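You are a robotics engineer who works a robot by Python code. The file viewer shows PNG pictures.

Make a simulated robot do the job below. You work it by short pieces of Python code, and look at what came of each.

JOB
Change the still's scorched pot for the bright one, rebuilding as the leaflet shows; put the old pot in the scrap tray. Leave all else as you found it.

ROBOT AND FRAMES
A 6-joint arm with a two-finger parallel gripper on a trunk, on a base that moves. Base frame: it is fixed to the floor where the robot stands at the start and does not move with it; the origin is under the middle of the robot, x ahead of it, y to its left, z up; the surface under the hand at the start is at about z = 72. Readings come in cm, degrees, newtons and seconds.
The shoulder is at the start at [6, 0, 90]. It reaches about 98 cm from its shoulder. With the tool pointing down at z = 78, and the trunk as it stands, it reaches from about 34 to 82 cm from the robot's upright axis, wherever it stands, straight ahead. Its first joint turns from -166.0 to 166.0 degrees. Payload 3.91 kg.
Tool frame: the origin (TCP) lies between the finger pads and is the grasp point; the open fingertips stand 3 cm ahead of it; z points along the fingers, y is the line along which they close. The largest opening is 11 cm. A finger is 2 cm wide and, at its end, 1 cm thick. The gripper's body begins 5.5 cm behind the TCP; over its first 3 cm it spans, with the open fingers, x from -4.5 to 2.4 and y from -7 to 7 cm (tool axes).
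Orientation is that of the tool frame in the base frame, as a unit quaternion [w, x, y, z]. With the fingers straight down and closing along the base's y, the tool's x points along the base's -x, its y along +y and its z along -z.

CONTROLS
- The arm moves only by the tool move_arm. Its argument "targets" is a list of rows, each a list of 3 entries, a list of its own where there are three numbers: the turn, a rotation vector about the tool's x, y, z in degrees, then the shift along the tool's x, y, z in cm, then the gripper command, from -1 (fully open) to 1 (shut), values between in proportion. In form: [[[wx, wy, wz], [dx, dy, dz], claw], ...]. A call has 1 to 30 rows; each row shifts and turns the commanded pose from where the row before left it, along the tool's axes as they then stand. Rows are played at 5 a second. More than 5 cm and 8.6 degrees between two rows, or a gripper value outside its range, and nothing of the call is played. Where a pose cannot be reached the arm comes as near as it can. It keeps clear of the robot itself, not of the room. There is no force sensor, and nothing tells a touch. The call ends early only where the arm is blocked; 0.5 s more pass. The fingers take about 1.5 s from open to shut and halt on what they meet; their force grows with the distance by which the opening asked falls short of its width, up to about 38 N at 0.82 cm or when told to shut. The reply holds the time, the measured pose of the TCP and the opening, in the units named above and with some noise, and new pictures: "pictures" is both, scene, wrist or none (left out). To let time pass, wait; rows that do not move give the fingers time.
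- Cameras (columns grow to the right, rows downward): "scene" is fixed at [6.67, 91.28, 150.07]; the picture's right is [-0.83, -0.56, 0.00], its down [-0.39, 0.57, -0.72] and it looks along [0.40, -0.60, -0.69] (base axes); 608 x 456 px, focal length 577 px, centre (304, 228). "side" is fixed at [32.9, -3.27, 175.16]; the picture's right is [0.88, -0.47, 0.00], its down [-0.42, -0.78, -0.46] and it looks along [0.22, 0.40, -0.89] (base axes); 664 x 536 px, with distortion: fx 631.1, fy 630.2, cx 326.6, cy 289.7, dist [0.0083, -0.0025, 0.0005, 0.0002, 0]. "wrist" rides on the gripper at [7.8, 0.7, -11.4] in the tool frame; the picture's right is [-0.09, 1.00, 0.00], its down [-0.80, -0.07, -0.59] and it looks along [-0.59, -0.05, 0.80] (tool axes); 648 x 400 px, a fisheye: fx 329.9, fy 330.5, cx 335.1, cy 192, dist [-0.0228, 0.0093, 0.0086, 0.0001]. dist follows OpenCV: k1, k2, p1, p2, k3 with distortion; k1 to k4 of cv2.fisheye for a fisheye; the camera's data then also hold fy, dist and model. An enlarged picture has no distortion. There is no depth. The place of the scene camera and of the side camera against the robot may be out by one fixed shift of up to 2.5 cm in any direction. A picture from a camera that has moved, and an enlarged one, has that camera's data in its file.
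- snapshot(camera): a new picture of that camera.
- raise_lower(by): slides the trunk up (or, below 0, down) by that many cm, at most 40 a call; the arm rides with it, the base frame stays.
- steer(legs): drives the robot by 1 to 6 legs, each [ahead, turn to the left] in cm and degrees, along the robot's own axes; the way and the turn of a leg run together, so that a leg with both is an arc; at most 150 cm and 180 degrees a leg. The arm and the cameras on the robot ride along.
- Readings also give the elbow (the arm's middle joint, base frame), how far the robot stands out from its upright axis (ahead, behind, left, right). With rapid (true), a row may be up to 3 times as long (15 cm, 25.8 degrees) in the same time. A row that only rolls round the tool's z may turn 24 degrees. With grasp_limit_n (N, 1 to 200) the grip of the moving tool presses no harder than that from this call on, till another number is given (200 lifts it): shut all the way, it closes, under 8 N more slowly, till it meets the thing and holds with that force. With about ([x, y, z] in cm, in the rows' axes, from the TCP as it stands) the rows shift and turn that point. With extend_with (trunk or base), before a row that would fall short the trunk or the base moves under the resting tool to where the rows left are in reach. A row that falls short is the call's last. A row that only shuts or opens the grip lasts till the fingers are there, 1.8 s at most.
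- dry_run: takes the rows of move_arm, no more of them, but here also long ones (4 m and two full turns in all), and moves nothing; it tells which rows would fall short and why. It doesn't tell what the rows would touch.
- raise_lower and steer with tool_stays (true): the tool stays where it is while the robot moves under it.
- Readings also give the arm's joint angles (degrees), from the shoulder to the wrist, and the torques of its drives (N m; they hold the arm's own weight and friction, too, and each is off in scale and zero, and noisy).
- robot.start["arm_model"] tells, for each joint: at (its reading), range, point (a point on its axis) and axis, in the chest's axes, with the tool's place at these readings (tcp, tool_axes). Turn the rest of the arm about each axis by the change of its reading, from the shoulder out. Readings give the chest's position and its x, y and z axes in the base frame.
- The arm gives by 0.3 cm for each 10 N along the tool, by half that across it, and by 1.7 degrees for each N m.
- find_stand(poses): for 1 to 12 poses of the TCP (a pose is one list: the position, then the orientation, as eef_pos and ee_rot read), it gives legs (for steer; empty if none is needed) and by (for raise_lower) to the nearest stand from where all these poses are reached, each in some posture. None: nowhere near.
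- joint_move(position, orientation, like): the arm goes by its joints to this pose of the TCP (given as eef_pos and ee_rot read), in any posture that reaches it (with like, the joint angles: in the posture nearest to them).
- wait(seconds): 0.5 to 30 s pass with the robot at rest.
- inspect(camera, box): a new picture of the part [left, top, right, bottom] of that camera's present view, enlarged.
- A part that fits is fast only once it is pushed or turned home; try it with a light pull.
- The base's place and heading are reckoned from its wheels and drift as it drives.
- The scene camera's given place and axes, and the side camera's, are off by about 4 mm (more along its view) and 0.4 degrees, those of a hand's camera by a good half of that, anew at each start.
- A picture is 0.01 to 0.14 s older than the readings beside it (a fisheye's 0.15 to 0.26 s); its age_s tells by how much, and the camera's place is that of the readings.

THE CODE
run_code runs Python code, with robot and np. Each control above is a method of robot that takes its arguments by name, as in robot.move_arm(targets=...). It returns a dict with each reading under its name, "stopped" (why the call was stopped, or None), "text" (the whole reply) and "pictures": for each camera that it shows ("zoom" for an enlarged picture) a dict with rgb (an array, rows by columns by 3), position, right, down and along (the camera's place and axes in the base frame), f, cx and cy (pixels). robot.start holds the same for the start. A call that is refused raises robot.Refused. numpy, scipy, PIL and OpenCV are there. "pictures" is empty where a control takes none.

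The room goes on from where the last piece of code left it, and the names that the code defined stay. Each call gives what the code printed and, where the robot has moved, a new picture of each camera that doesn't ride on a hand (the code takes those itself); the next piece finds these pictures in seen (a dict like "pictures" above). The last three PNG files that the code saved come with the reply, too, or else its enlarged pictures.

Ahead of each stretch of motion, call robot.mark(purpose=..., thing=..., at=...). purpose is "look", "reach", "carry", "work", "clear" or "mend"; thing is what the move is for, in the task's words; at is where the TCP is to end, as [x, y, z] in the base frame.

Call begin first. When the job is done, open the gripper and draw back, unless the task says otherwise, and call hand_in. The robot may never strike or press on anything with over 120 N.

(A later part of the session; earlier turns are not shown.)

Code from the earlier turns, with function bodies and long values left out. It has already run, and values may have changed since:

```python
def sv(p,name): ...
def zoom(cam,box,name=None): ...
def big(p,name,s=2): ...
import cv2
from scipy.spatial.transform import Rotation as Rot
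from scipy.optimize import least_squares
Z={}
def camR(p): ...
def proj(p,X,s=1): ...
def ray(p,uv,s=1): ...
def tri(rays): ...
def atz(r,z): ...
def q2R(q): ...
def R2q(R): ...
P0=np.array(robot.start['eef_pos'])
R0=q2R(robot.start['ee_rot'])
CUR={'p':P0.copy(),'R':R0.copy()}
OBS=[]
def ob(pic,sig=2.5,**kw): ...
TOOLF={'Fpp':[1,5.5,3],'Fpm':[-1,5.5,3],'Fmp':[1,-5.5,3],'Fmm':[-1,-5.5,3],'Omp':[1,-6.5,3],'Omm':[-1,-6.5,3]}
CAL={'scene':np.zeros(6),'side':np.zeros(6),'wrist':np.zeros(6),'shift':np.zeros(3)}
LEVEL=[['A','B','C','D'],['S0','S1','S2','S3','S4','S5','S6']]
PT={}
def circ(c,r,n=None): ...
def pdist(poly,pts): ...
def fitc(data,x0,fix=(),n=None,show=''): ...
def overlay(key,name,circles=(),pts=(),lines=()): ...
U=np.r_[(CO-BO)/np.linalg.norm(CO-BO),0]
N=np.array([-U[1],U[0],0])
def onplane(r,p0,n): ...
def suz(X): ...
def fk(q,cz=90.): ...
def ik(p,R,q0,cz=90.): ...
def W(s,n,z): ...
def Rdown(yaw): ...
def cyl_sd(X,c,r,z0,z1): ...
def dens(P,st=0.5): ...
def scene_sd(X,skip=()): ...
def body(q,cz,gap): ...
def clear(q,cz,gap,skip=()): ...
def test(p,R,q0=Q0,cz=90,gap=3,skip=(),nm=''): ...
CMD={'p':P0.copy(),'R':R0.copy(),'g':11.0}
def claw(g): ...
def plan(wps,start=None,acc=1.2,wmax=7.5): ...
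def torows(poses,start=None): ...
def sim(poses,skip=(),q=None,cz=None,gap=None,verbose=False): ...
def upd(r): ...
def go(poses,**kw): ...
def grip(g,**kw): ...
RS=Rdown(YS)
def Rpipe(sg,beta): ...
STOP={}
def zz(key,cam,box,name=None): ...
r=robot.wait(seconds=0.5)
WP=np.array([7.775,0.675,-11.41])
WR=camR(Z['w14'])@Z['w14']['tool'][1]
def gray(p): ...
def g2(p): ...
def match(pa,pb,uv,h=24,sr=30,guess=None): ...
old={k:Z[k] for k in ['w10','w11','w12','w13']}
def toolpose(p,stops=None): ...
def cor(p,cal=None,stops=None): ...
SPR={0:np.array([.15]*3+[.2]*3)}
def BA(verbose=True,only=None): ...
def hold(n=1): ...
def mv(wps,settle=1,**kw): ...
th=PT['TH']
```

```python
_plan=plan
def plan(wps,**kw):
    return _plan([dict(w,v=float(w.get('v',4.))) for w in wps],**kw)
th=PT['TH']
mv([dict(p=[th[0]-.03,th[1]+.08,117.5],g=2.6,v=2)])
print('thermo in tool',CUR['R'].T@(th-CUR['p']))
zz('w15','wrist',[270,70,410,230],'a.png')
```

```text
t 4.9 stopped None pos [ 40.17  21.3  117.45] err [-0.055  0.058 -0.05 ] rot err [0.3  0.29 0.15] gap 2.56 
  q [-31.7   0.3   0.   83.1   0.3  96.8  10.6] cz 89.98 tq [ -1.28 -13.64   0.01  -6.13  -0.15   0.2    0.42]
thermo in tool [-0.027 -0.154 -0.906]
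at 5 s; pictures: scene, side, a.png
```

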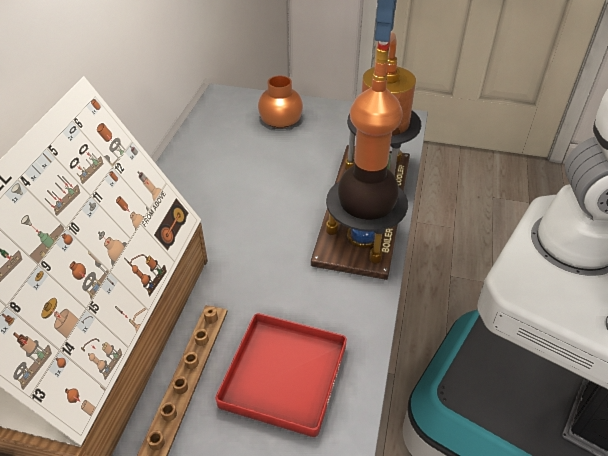

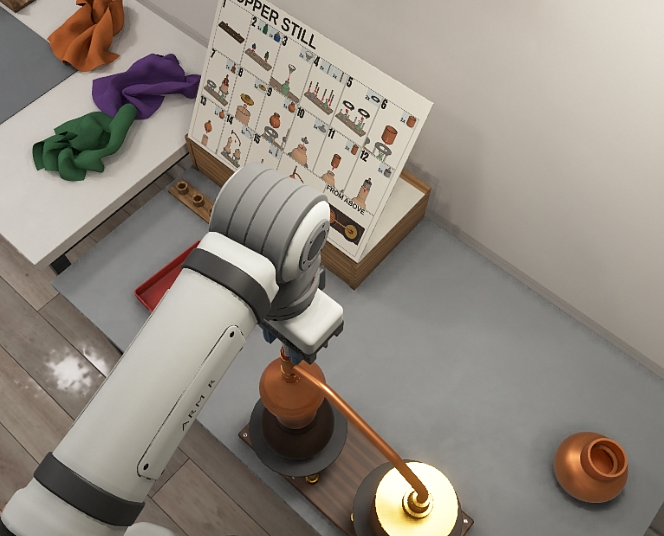

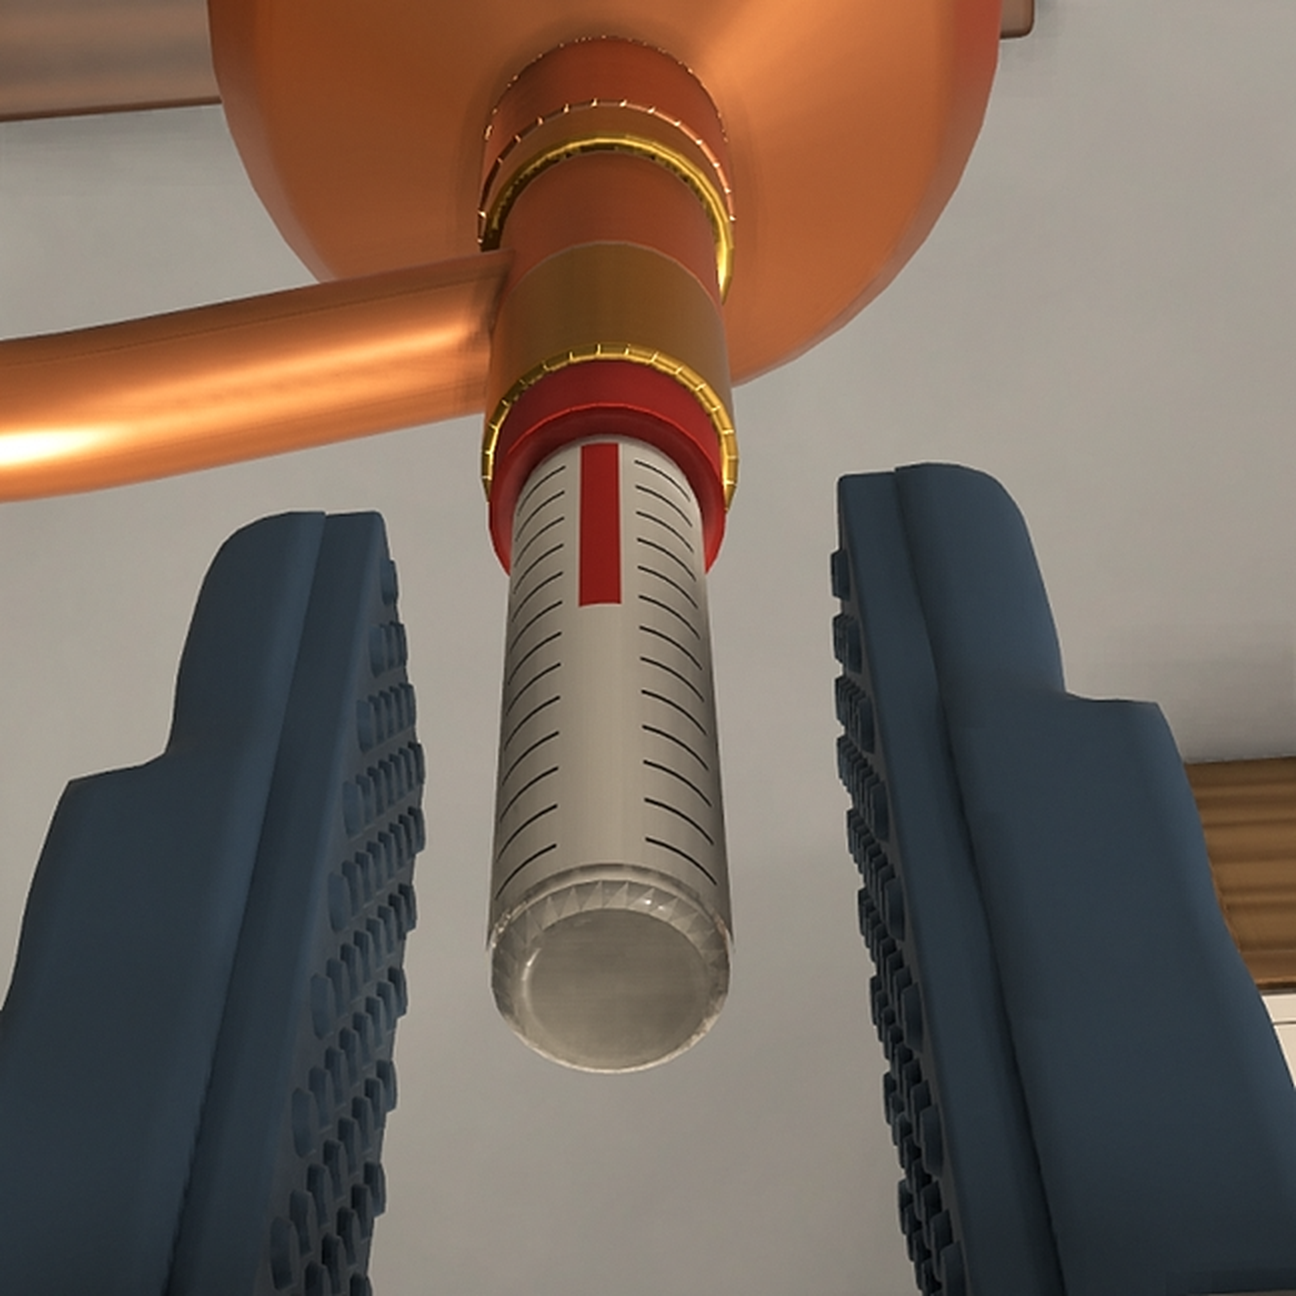

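```python
robot.mark(purpose='carry',thing='thermometer',at=[51.94,51.62,80.1])
p=CMD['p']+CMD['R']@np.array([0,-0.11,0])
go([(p,CMD['R'],1.9),(p,CMD['R'],0),(p,CMD['R'],0)],grasp_limit_n=15)
TH_GRASP=dict(cp=CMD['p'].copy(),cR=CMD['R'].copy(),p=CUR['p'].copy(),R=CUR['R'].copy())
zz('w16','wrist',[270,30,410,200],'a.png')
mv([dict(p=CMD['p']+[0,0,3.2],v=0.7)],settle=2)
zz('w17','wrist',[270,30,410,200],'b.png')
zz('sc17','scene',[345,0,425,70],'c.png')
```

```text
t 6.6 stopped None pos [ 40.21  21.18 117.46] err [-0.055  0.041 -0.04 ] rot err [-0.02  0.11  0.15] gap 1.13 
  q [-31.7   0.1   0.   83.2   0.   96.7  10.6] cz 89.98 tq [ -1.13 -12.74  -0.13  -6.18  -0.14   0.2    0.38]
t 8.1 stopped None pos [ 40.16  21.27 120.76] err [-0.105  0.131  0.06 ] rot err [-0.02  0.11  0.15] gap 1.13 
  q [-32.    1.5   0.   76.6   0.  102.1  10.9] cz 89.97 tq [ -1.29 -13.04  -0.07  -6.35  -0.17   0.25   0.47]
at 8 s; pictures: scene, side, a.png, b.png, c.png
```

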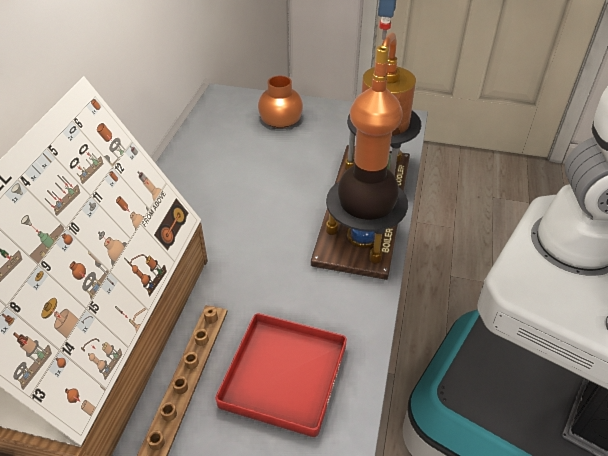

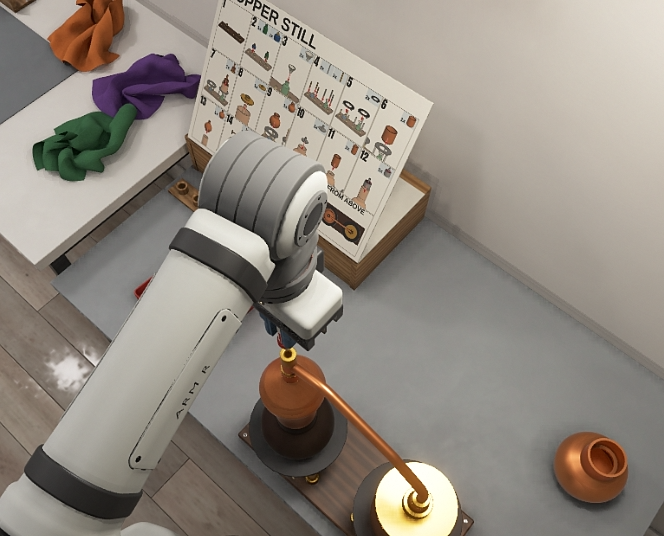

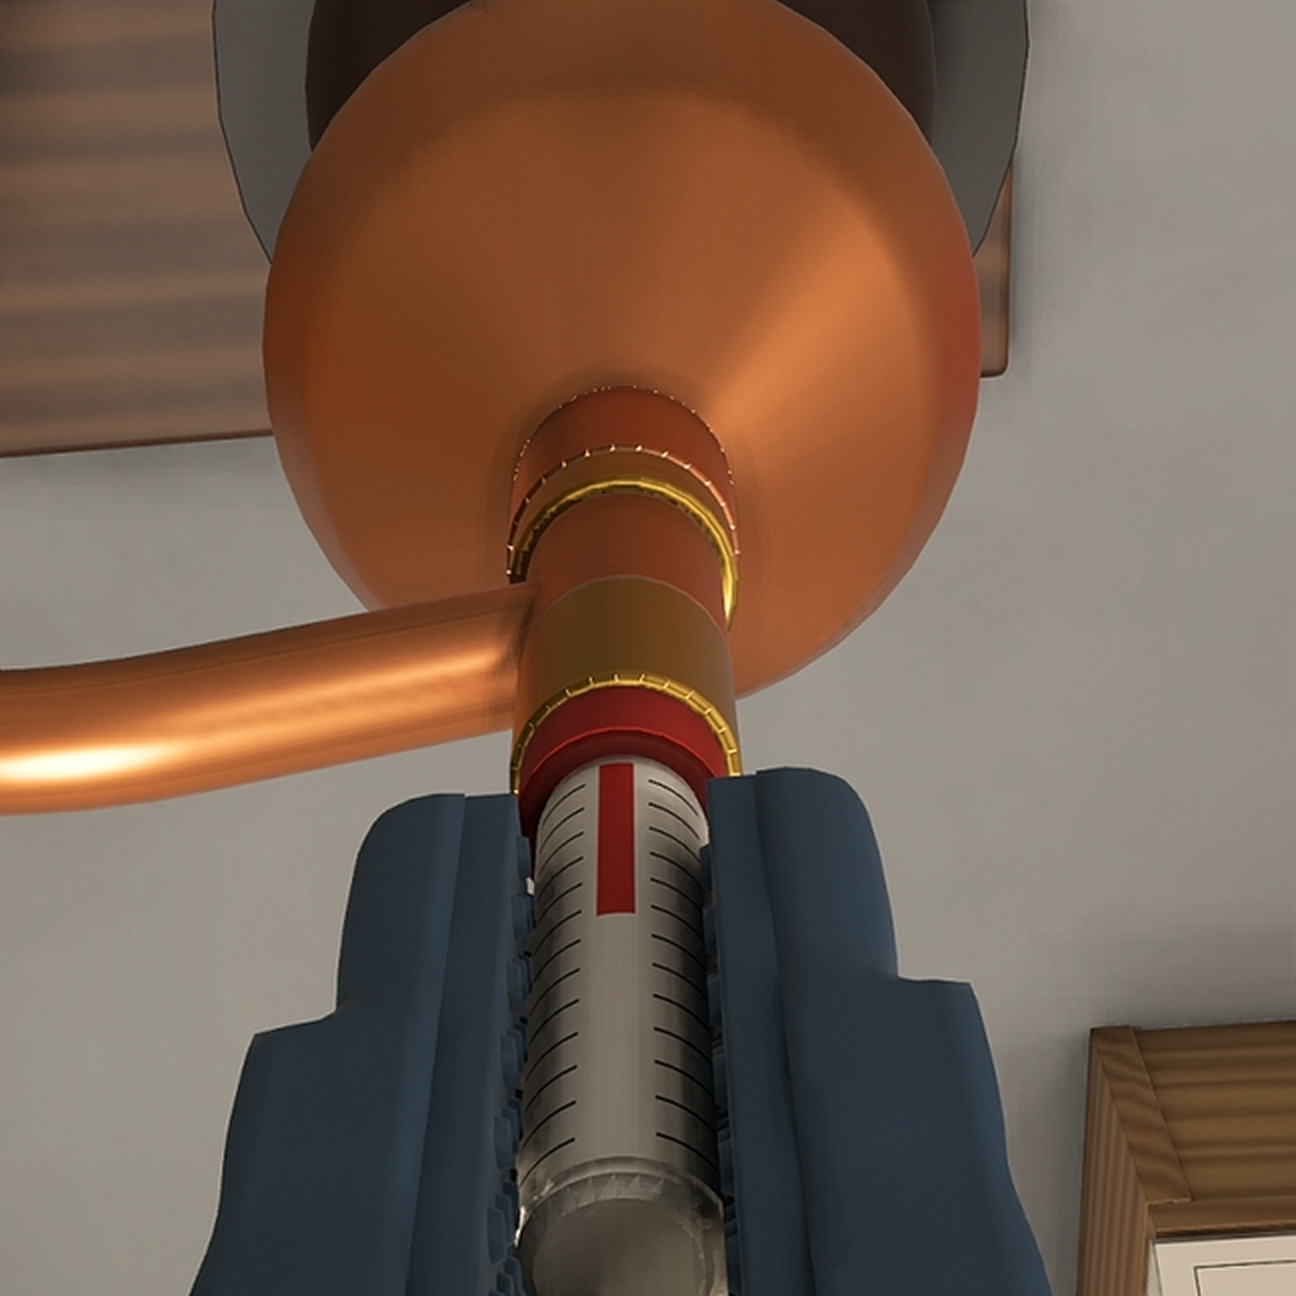

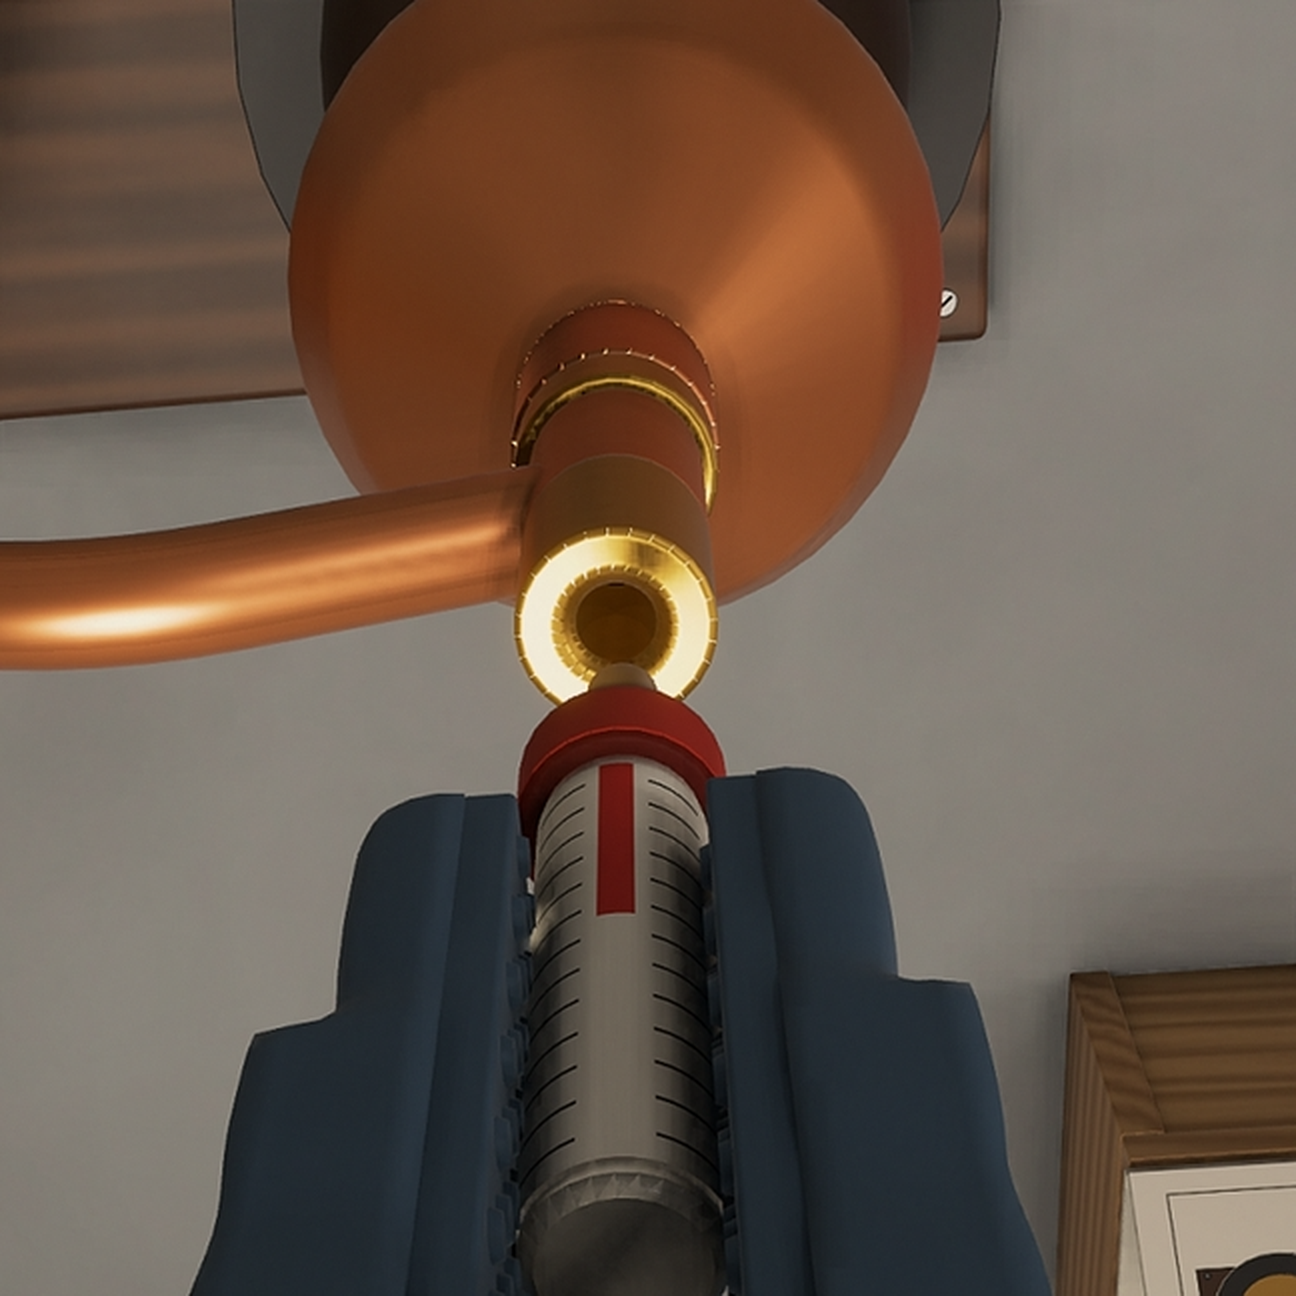

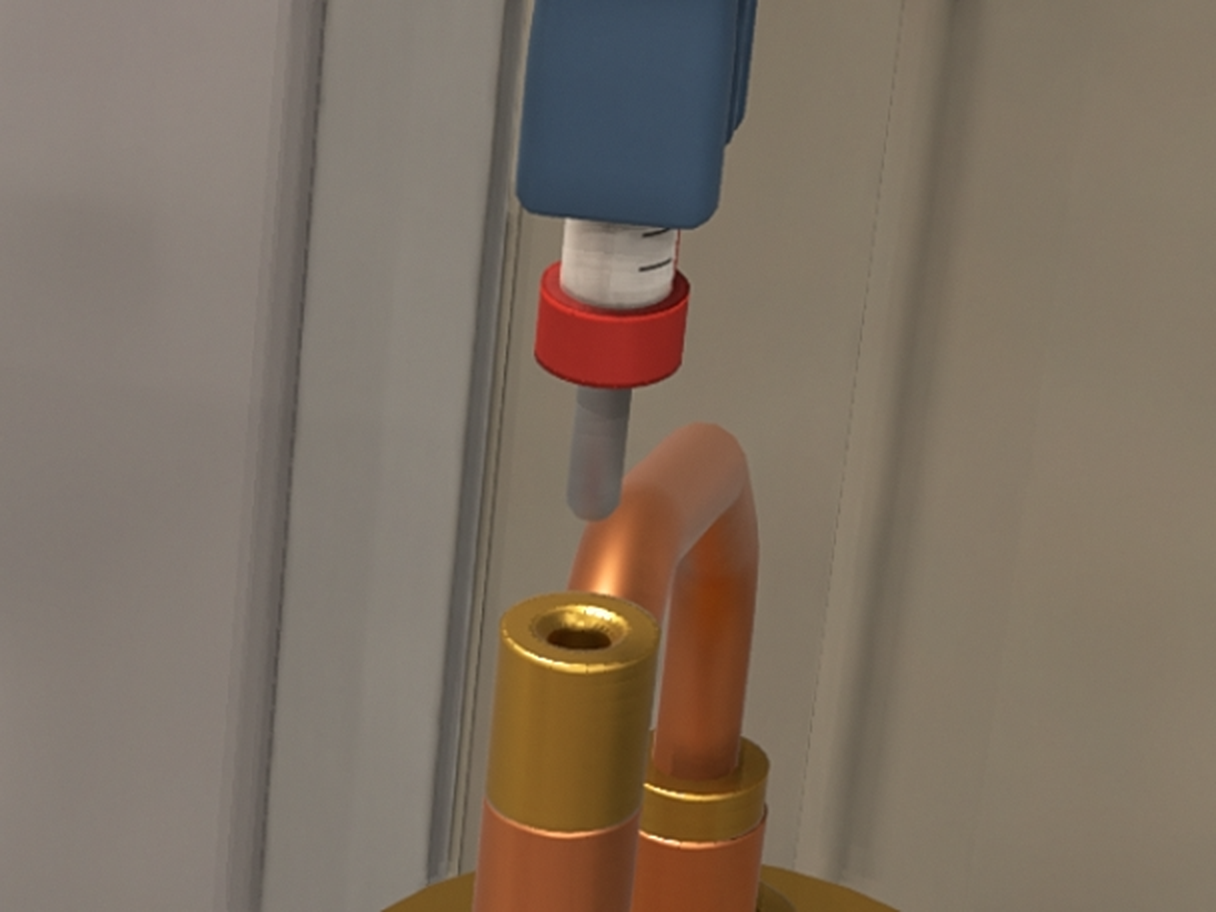

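```python
ob('w17',BH=(616,625),B=(945,302)); ob('sc17',BH=(581,628)); ob('w16',BX=(1091,1028)); ob('w17',BX=(1071,973)); ob('w15',4,TH=(612,985))
BA(only=['TH','S0','BX','BH'])
c=fitc({'sc17':[(540,288),(560,309),(612,320),(665,311),(689,290),(552,266),(680,272)],'w17':[(518,815),(540,768),(580,738),(620,730),(680,746),(715,776)]},[40.2,21.2,116.2,.8],show='red top')
tp,tR=toolpose(Z['w17']); RED=tR.T@(c[:3]-tp); print('red top in tool',RED)
o,d=ray(cor(Z['sc17']),(594,495),2); tipc=tri([(o,d),(c[:3],tR[:,2])]); TIP=tR.T@(tipc[0]-tp); print('tip sphere centre',TIP,tipc[1])
S0=PT['S0']
off=RS@np.array([TIP[0],TIP[1],0])
pre=np.r_[S0[:2]-off[:2],S0[2]+TIP[2]+.3+1.2]
print(pre)
pl=plan([dict(p=CMD['p']+[0,0,1.5]-1.5*U,b=1),dict(p=W(-13,7,117),b=8),dict(p=pre+[0,0,9]-1.5*N,b=5),dict(p=pre,v=2.5)])
sim(pl,skip=['thermo'],gap=1.2)
```

```text
cost 15.467712101145242 {'scene': array([-0.056,  0.158,  0.312, -0.01 , -0.074,  0.246]), 'side': array([ 0.034,  0.298, -0.62 ,  0.132, -0.052,  0.063]), 'wrist': array([-0.328, -0.114,  0.547,  0.027,  0.034,  0.144]), 'shift': array([-0.701,  0.536,  0.673])} 
 {0: array([-0.083,  0.1  , -0.095,  0.042, -0.006, -0.082]), 2: array([-0.054,  0.024, -0.028,  0.031,  0.004,  0.015]), 3: array([ 0.069, -0.008,  0.046,  0.   ,  0.002,  0.   ]), 4: array([-0.001, -0.002, -0.001, -0.006,  0.003, -0.001]), 5: array([-0.008, -0.021, -0.012, -0.034, -0.013, -0.011])}
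BH [ 40.234  21.223 112.142] [0.061 0.044 0.107]
BX [61.52  41.619 72.265] [0.164 0.13  0.249]
S0 [51.829 51.636 74.856] [0.145 0.155 0.243]
TH [ 40.247  21.215 118.176] [0.064 0.037 0.107]
red top [ 40.267  21.286 116.063   0.782] rms px 2.6
red top in tool [-0.129 -0.006  4.685]
tip sphere centre [-0.104 -0.008  7.043] [0.025902416131909144, 0.025902416131904242]
[51.729 51.606 83.399]
18 rows; q min [-49.   2.   0.  58.   0.  70.  11.] max [-32.  50.   0.  77.   0. 104.  28.] max dq [3. 4. 0. 3. 0. 3. 3.] end [-48.  50.   0.  60.   0.  70.  28.]
   [(3.9, 'leaflet', 'body', 17), (4.2, 'pipe', 'fore', 17), (5.0, 'head', 'fore', 17), (8.1, 'table', 'finger', 17), (9.5, 'column', 'fore', 17)]
at 8 s; pictures: none, as the robot has not moved
```

```python
go(pl+[pl[-1]]*2)
def zat(key,cam,X,half,name=None):
    base=cor(dict(Z['w14'],cam='wrist',tool=(CUR['p'],CUR['R']),stop=None,**WINT)) if cam=='wrist' else cor(Z[cam])
    u,v=proj(base,X)[0]; w,h={'wrist':(648,400),'scene':(608,456),'side':(664,536)}[cam]
    hh=half*(1 if cam=='wrist' else h/w)
    box=[max(0,u-half),max(0,v-hh),min(w,u+half),min(h,v+hh)]
    return zz(key,cam,box,name)
pw=robot.snapshot(camera='wrist')['pictures']['wrist']; WINT={k:pw[k] for k in ('f','fy','cx','cy','dist','model')}
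zat('w20','wrist',S0,55,'a.png'); zat('sc20','scene',S0+[0,0,2],50,'b.png'); zat('si20','side',S0+[0,0,2],55,'c.png')
for k in ['w20','sc20','si20']: print(k,proj(cor(Z[k]),[S0,CUR['p']+CUR['R']@TIP],2))
```

```text
t 12.3 stopped None pos [51.84 51.77 83.56] err [0.111 0.164 0.161] rot err [-0.02  0.11  0.15] gap 1.13 
  q [-48.6  49.8   0.   59.8   0.   70.6  27.4] cz 89.98 tq [ -0.91 -37.97  -0.37  -6.02  -0.14   0.17   0.43]
w20 [[658.175 689.775]
 [681.194 827.521]]
sc20 [[635.169 552.183]
 [608.269 480.109]]
si20 [[673.363 608.315]
 [667.58  542.448]]
at 12 s; pictures: scene, side, a.png, b.png, c.png
```

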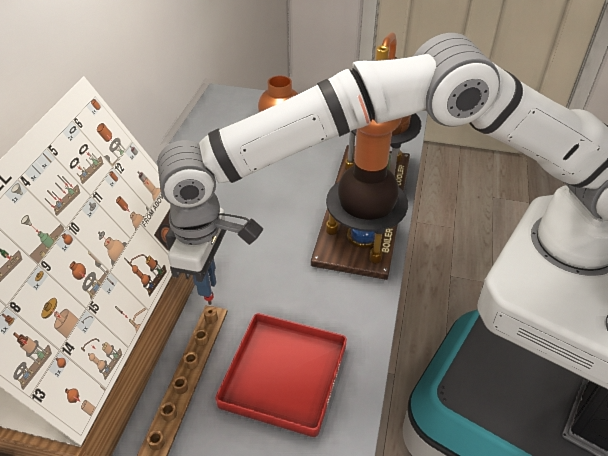

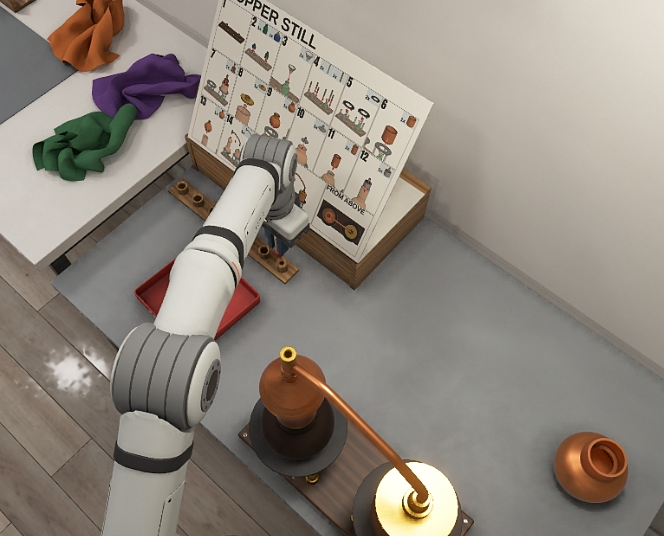

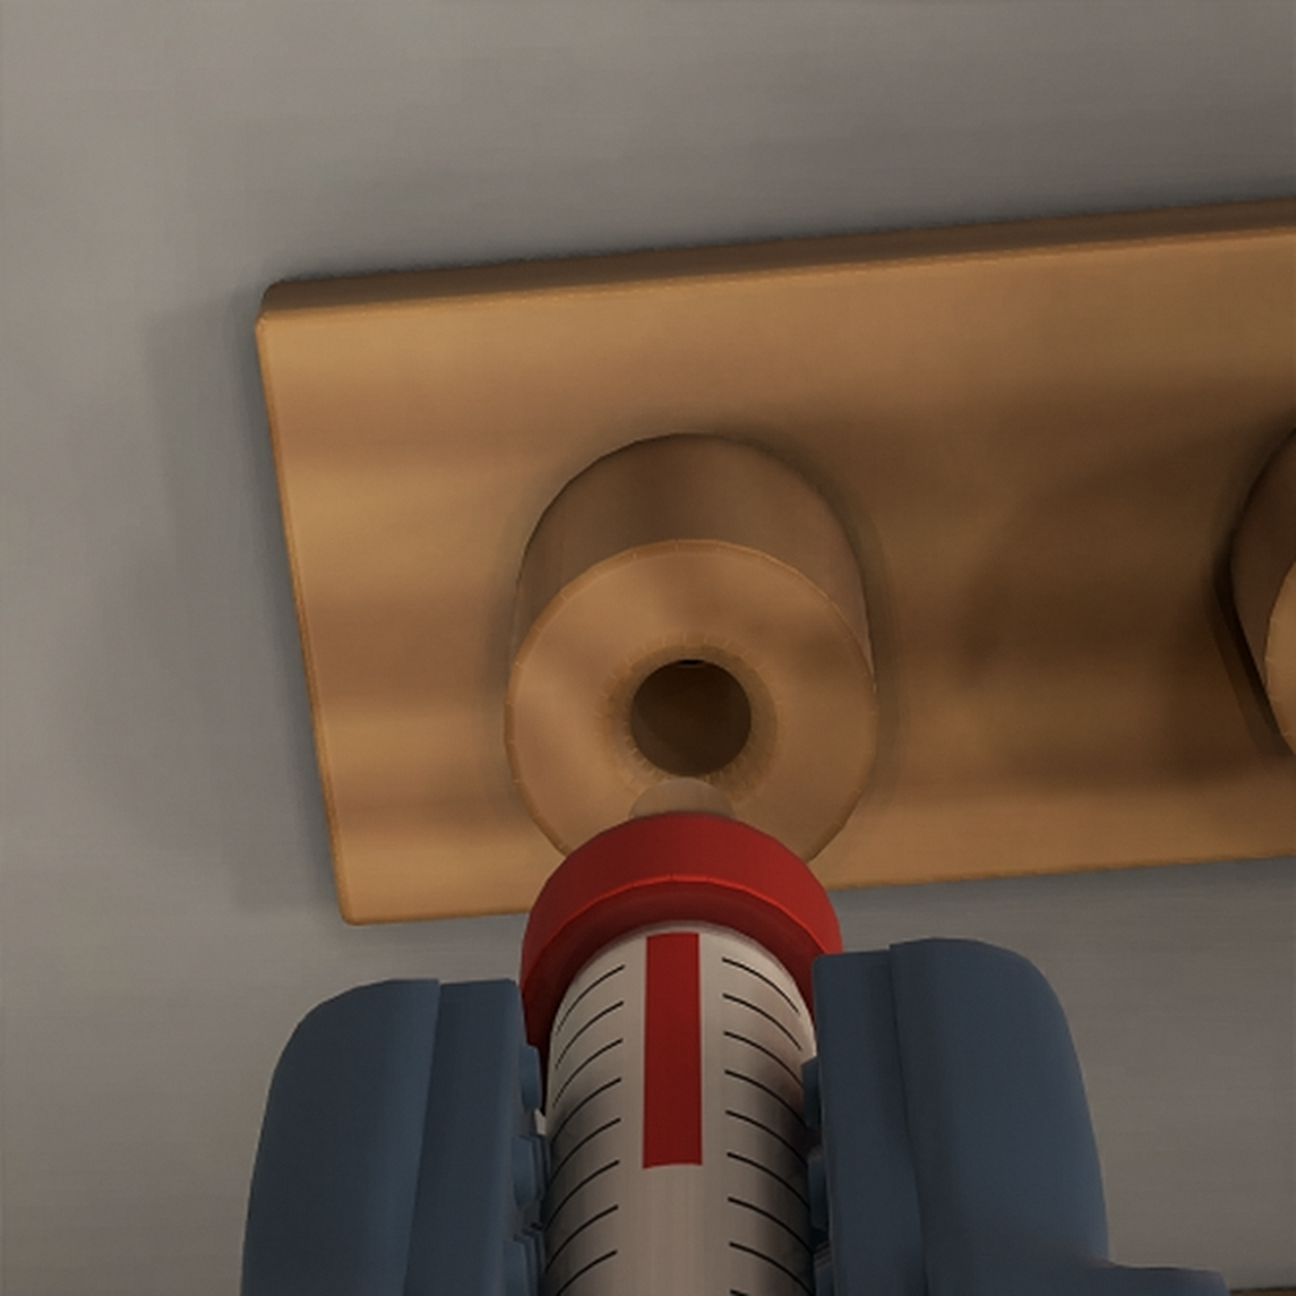

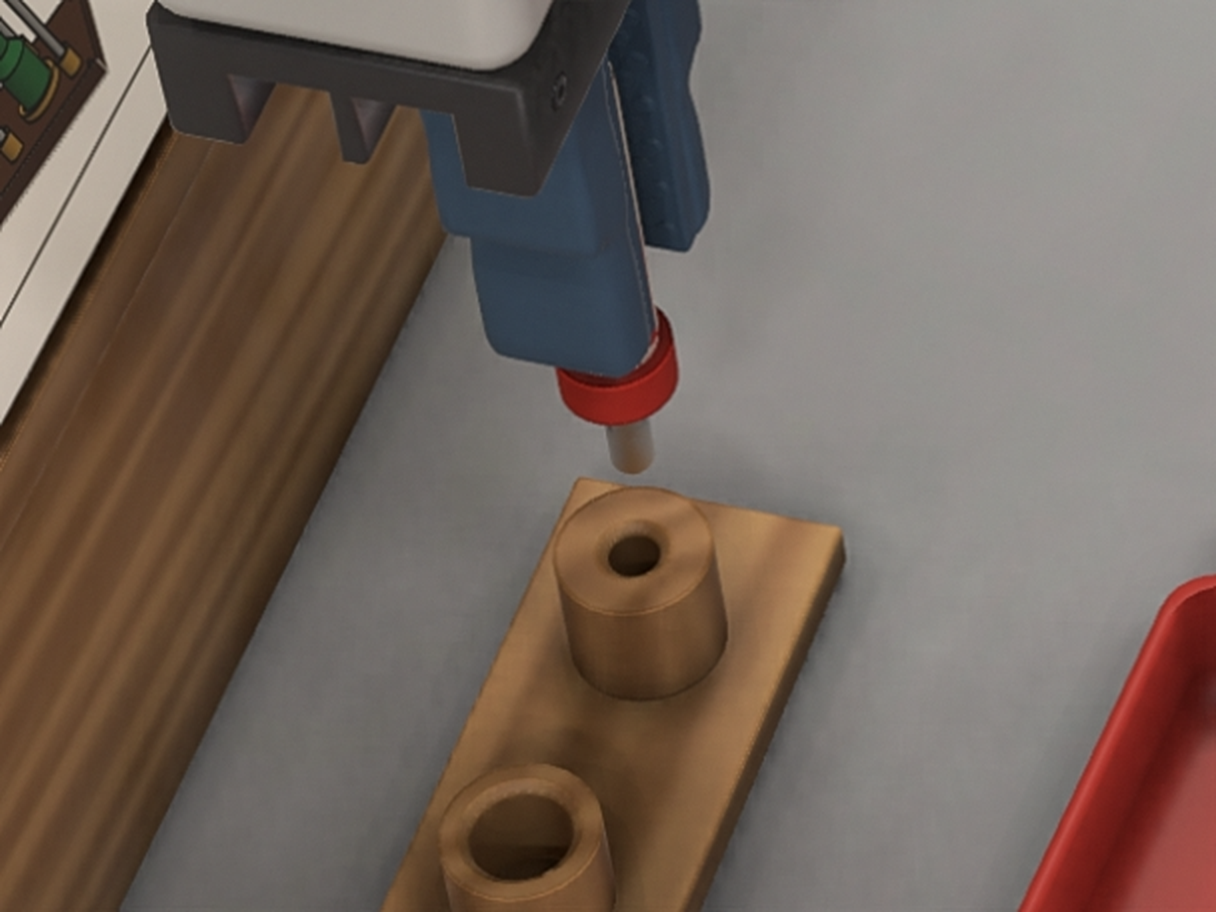

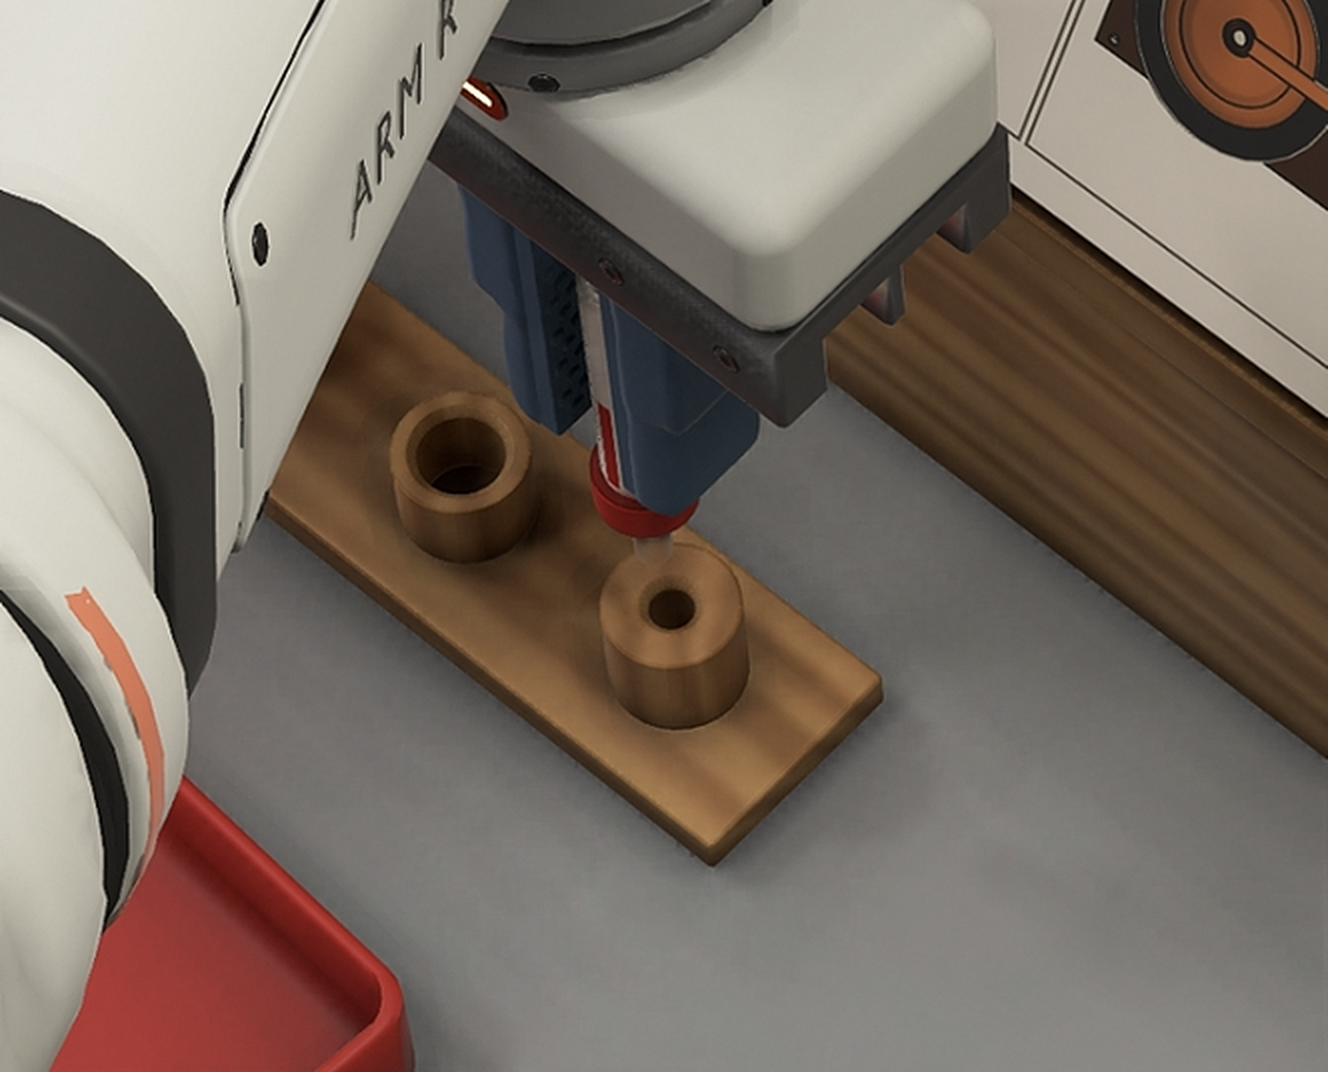

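```python
TF={}  # unknown tool-fixed features
def BA(verbose=True,only=None):
    names=sorted({f for _,f,_,_ in OBS if f not in TOOLF})
    ist=lambda f: f in TOOLF or f.startswith('T_')
    sts=sorted({Z[p]['stop'] for p,f,_,_ in OBS if (Z[p]['cam']=='wrist')!=ist(f)})
    X0=[]
    for f in names:
        if f in PT: X0.append(PT[f]); continue
        rs=[]
        for p,ff,uv,s in OBS:
            if ff==f:
                o,d=ray(cor(Z[p]),uv,2)
                if ist(f): tp,tR=toolpose(Z[p]); o,d=tR.T@(o-tp),tR.T@d
                rs.append((o,d))
        os_=np.array([r[0] for r in rs])
        X0.append(tri(rs)[0] if np.ptp(os_,axis=0).max()>3 else atz(rs[0],74))
    k=21+6*len(sts)
    x0=np.r_[CAL['scene'],CAL['side'],CAL['wrist'],CAL['shift'],np.ravel([STOP.get(s,np.zeros(6)) for s in sts]),np.ravel(X0)]
    def un(x): return {'scene':x[:6],'side':x[6:12],'wrist':x[12:18],'shift':x[18:21]},dict(zip(sts,x[21:k].reshape(-1,6))),dict(zip(names,x[k:].reshape(-1,3)))
    RC={'scene':camR(Z['g_sc']),'side':camR(Z['g_si']),'wrist':WR}
    byp={}
    for i,o in enumerate(OBS): byp.setdefault(o[0],[]).append(i)
    def res(x):
        cal,st,P=un(x); ro=np.zeros((len(OBS),2))
        for p,ii in byp.items():
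            c=cor(Z[p],cal,st); X=[]
            for i in ii:
                f=OBS[i][1]
                if not ist(f): X.append(P[f])
                else:
                    tp,tR=toolpose(Z[p],st); X.append(tp+tR@np.array(TOOLF[f] if f in TOOLF else P[f]))
            ro[ii]=(proj(c,X,2)-np.array([OBS[i][2] for i in ii]))/np.array([OBS[i][3] for i in ii])[:,None]
        r=list(ro.ravel())
        for c,kk in [('scene',1),('side',1),('wrist',.6)]:
            r+=list(RC[c]@cal[c][:3]/(kk*np.array([.3,.3,1.])))+list(cal[c][3:]/(.3*kk))
        r+=list(cal['shift']/1.4)
        for s in sts: r+=list(st[s]/SPR.get(s,SPD))
        for g in LEVEL:
            z=np.array([P[f][2] for f in g]); r+=list((z-z.mean())/0.02)
        r.append((P['BX'][2]-72)/0.5)
        return np.array(r)
    s=least_squares(res,x0)
    cal,st,P=un(s.x); CAL.update(cal); PT.update(P); STOP.update(st)
    if verbose:
        print('cost',s.cost,CAL)
        for a in st: print(' stop',a,st[a])
        cov=np.linalg.inv(s.jac.T@s.jac); sd=np.sqrt(np.diag(cov))[k:].reshape(-1,3)
        for f,e in zip(names,sd):
            if only is None or f in only: print(f,P[f],e)
        for i,(p,f,uv,sg) in enumerate(OBS):
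            e=s.fun[2*i:2*i+2]*sg
            if np.linalg.norm(e)>1.5*sg: print('res',p,f,e)
SPD=np.array([.1]*3+[.1]*3)
ob('g_sc',T_d=(570,262),T_c=(652,198),T_b=(838,53)); ob('g_si',3.5,T_a=(350,552),T_b=(253,385))
ob('sc_top',T_d=(18,682),T_c=(79,636),T_b=(214,530),T_a=(268,489))
ob('sc20',T_d=(559,92),T_tip=(631,452),S0=(634,548),RK1=(840,528),RK2=(579,480))
ob('si20',T_a=(725,358),T_b=(610,270),T_tip=(655,545),S0=(671,605),S1=(461,450),RK1=(712,849),RK2=(881,678))
ob('w20',4,T_tip=(682,828),S0=(691,720),RK1=(259,320),RK2=(346,921)); ob('sc17',T_tip=(594,495))
# earlier socket clicks were on the dark bore, 0.15 below the top: keep them as their own points
OBS[:]=[(p,'S0b' if f=='S0' and p in('sc_rack','w1','w11') else f,uv,s) for p,f,uv,s in OBS]
OBS[:]=[o for o in OBS if not(o[0]=='si20' and o[1]=='S1')]
BA()
tp,tR=toolpose(Z['w20']); print('tip',tp+tR@PT['T_tip'],'hole',PT['S0'],'diff',PT['S0']-(tp+tR@PT['T_tip']))
tt=tri([ray(cor(Z['sc20']),(631,452),2),ray(cor(Z['si20']),(655,545),2)]);hh=tri([ray(cor(Z['sc20']),(634,548),2),ray(cor(Z['si20']),(671,605),2)]);print(tt,hh,hh[0]-tt[0])
```

```text
Traceback (most recent call last):
  File "code25", line 63, in <module>
    BA()
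    ~~^^
  File "code25", line 14, in BA
    if ist(f): tp,tR=toolpose(Z[p]); o,d=tR.T@(o-tp),tR.T@d
                     ~~~~~~~~^^^^^^
  File "code19", line 18, in toolpose
    tp,tR=p['tool']; e=stops.get(p.get('stop'))
          ~^^^^^^^^
KeyError: 'tool'
at 12 s; pictures: none, as the robot has not moved
```

```python
for k in Z:
    if 'tool' not in Z[k]: Z[k]['tool']=(P0.copy(),R0.copy())
    Z[k].setdefault('stop',0)
BA()
tp,tR=toolpose(Z['w20']); print('tip',tp+tR@PT['T_tip'],'hole',PT['S0'],'diff',PT['S0']-(tp+tR@PT['T_tip']))
tt=tri([ray(cor(Z['sc20']),(631,452),2),ray(cor(Z['si20']),(655,545),2)]);hh=tri([ray(cor(Z['sc20']),(634,548),2),ray(cor(Z['si20']),(671,605),2)]);print(tt,hh,hh[0]-tt[0])
```

```text
cost 16.17438970677299 {'scene': array([-0.203,  0.337,  0.508,  0.181,  0.104,  0.199]), 'side': array([ 0.025,  0.22 , -0.467,  0.156, -0.223,  0.091]), 'wrist': array([-0.313, -0.099,  0.549,  0.09 ,  0.085,  0.136]), 'shift': array([-0.956,  0.545,  1.133])}
 stop 0 [-0.036  0.087 -0.08   0.112 -0.017 -0.061]
 stop 2 [-0.059  0.032  0.015  0.04   0.013  0.036]
 stop 3 [ 0.135  0.007  0.095 -0.     0.002  0.   ]
 stop 4 [ 0.008 -0.014 -0.002 -0.012 -0.006 -0.008]
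 stop 5 [-0.015 -0.026 -0.104 -0.03  -0.055 -0.024]
 stop 6 [-0.049 -0.039  0.028 -0.046  0.006 -0.028]
A [32.716 26.237 73.723] [0.093 0.088 0.144]
B [44.538 30.765 73.723] [0.091 0.078 0.144]
BH [ 40.169  21.195 112.261] [0.07  0.075 0.094]
BX [61.801 41.725 71.921] [0.111 0.089 0.15 ]
C [45.195 -6.439 73.722] [0.18  0.27  0.145]
D [57.008 -1.625 73.721] [0.14  0.142 0.145]
LF [61.864 42.525 82.992] [0.098 0.08  0.119]
LS [62.704 43.61  85.046] [0.097 0.08  0.114]
RK1 [51.077 48.846 72.599] [0.093 0.087 0.135]
RK2 [54.711 50.259 72.616] [0.099 0.09  0.137]
S0 [51.98  51.84  74.695] [0.092 0.088 0.128]
S0b [51.999 51.816 74.57 ] [0.108 0.103 0.158]
S1 [50.401 56.011 74.17 ] [0.106 0.105 0.133]
S2 [48.777 60.24  74.167] [0.106 0.109 0.133]
S3 [47.178 64.403 74.166] [0.104 0.113 0.133]
S4 [45.575 68.616 74.167] [0.106 0.12  0.133]
S5 [44.002 72.833 74.171] [0.11  0.127 0.133]
S6 [42.398 77.005 74.169] [0.118 0.149 0.134]
TH [ 40.191  21.202 118.373] [0.071 0.06  0.101]
T_a [ 2.355 -4.555 -6.395] [0.046 0.047 0.068]
T_b [ 2.355 -2.488 -6.403] [0.044 0.044 0.058]
T_c [-1005.513 -1504.586  1071.068] [23105932.571 34551534.008 24701428.275]
T_d [ 2.431  4.773 -6.484] [0.094 0.146 0.133]
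T_tip [-0.022  0.001  6.801] [0.038 0.023 0.08 ]
tip [51.797 51.732 76.786] hole [51.98  51.84  74.695] diff [ 0.183  0.108 -2.092]
(array([51.811, 51.737, 76.815]), [9.410409304137684e-05, 9.41040930461916e-05]) (array([51.985, 51.836, 74.694]), [0.0013683459346331174, 0.0013683459346288196]) [ 0.175  0.099 -2.121]
at 12 s; pictures: none, as the robot has not moved
```

```python
OBS[:]=[o for o in OBS if o[1]!='T_c']; PT.pop('T_c',None); T=71.97
goal=CUR['p']+np.array([.18,.10,0])
mv([dict(p=CMD['p']+[.18,.10,-1.6],v=.8)],settle=0)
e=goal-CUR['p']; print('left',e)
if np.linalg.norm(e[:2])<0.15:
    mv([dict(p=CMD['p']+[e[0]*.7,e[1]*.7,79.93-CUR['p'][2]],v=.6)],settle=1)
zat('w21','wrist',PT['S0'],55,'a.png'); zat('sc21','scene',PT['S0']+[0,0,2],50,'b.png'); zat('si21','side',PT['S0']+[0,0,2],55,'c.png')
```

```text
t 13.2 stopped None pos [51.87 51.99 81.99] err [-0.039  0.284  0.191] rot err [-0.15  0.2   0.15] gap 1.13 
  q [-48.5  50.8   0.   60.5   0.   68.9  27.4] cz 89.97 tq [ -1.11 -38.32  -0.3   -5.93  -0.12   0.15   0.41]
left [ 0.15 -0.12  1.57]
at 13 s; pictures: scene, side, a.png, b.png, c.png
```

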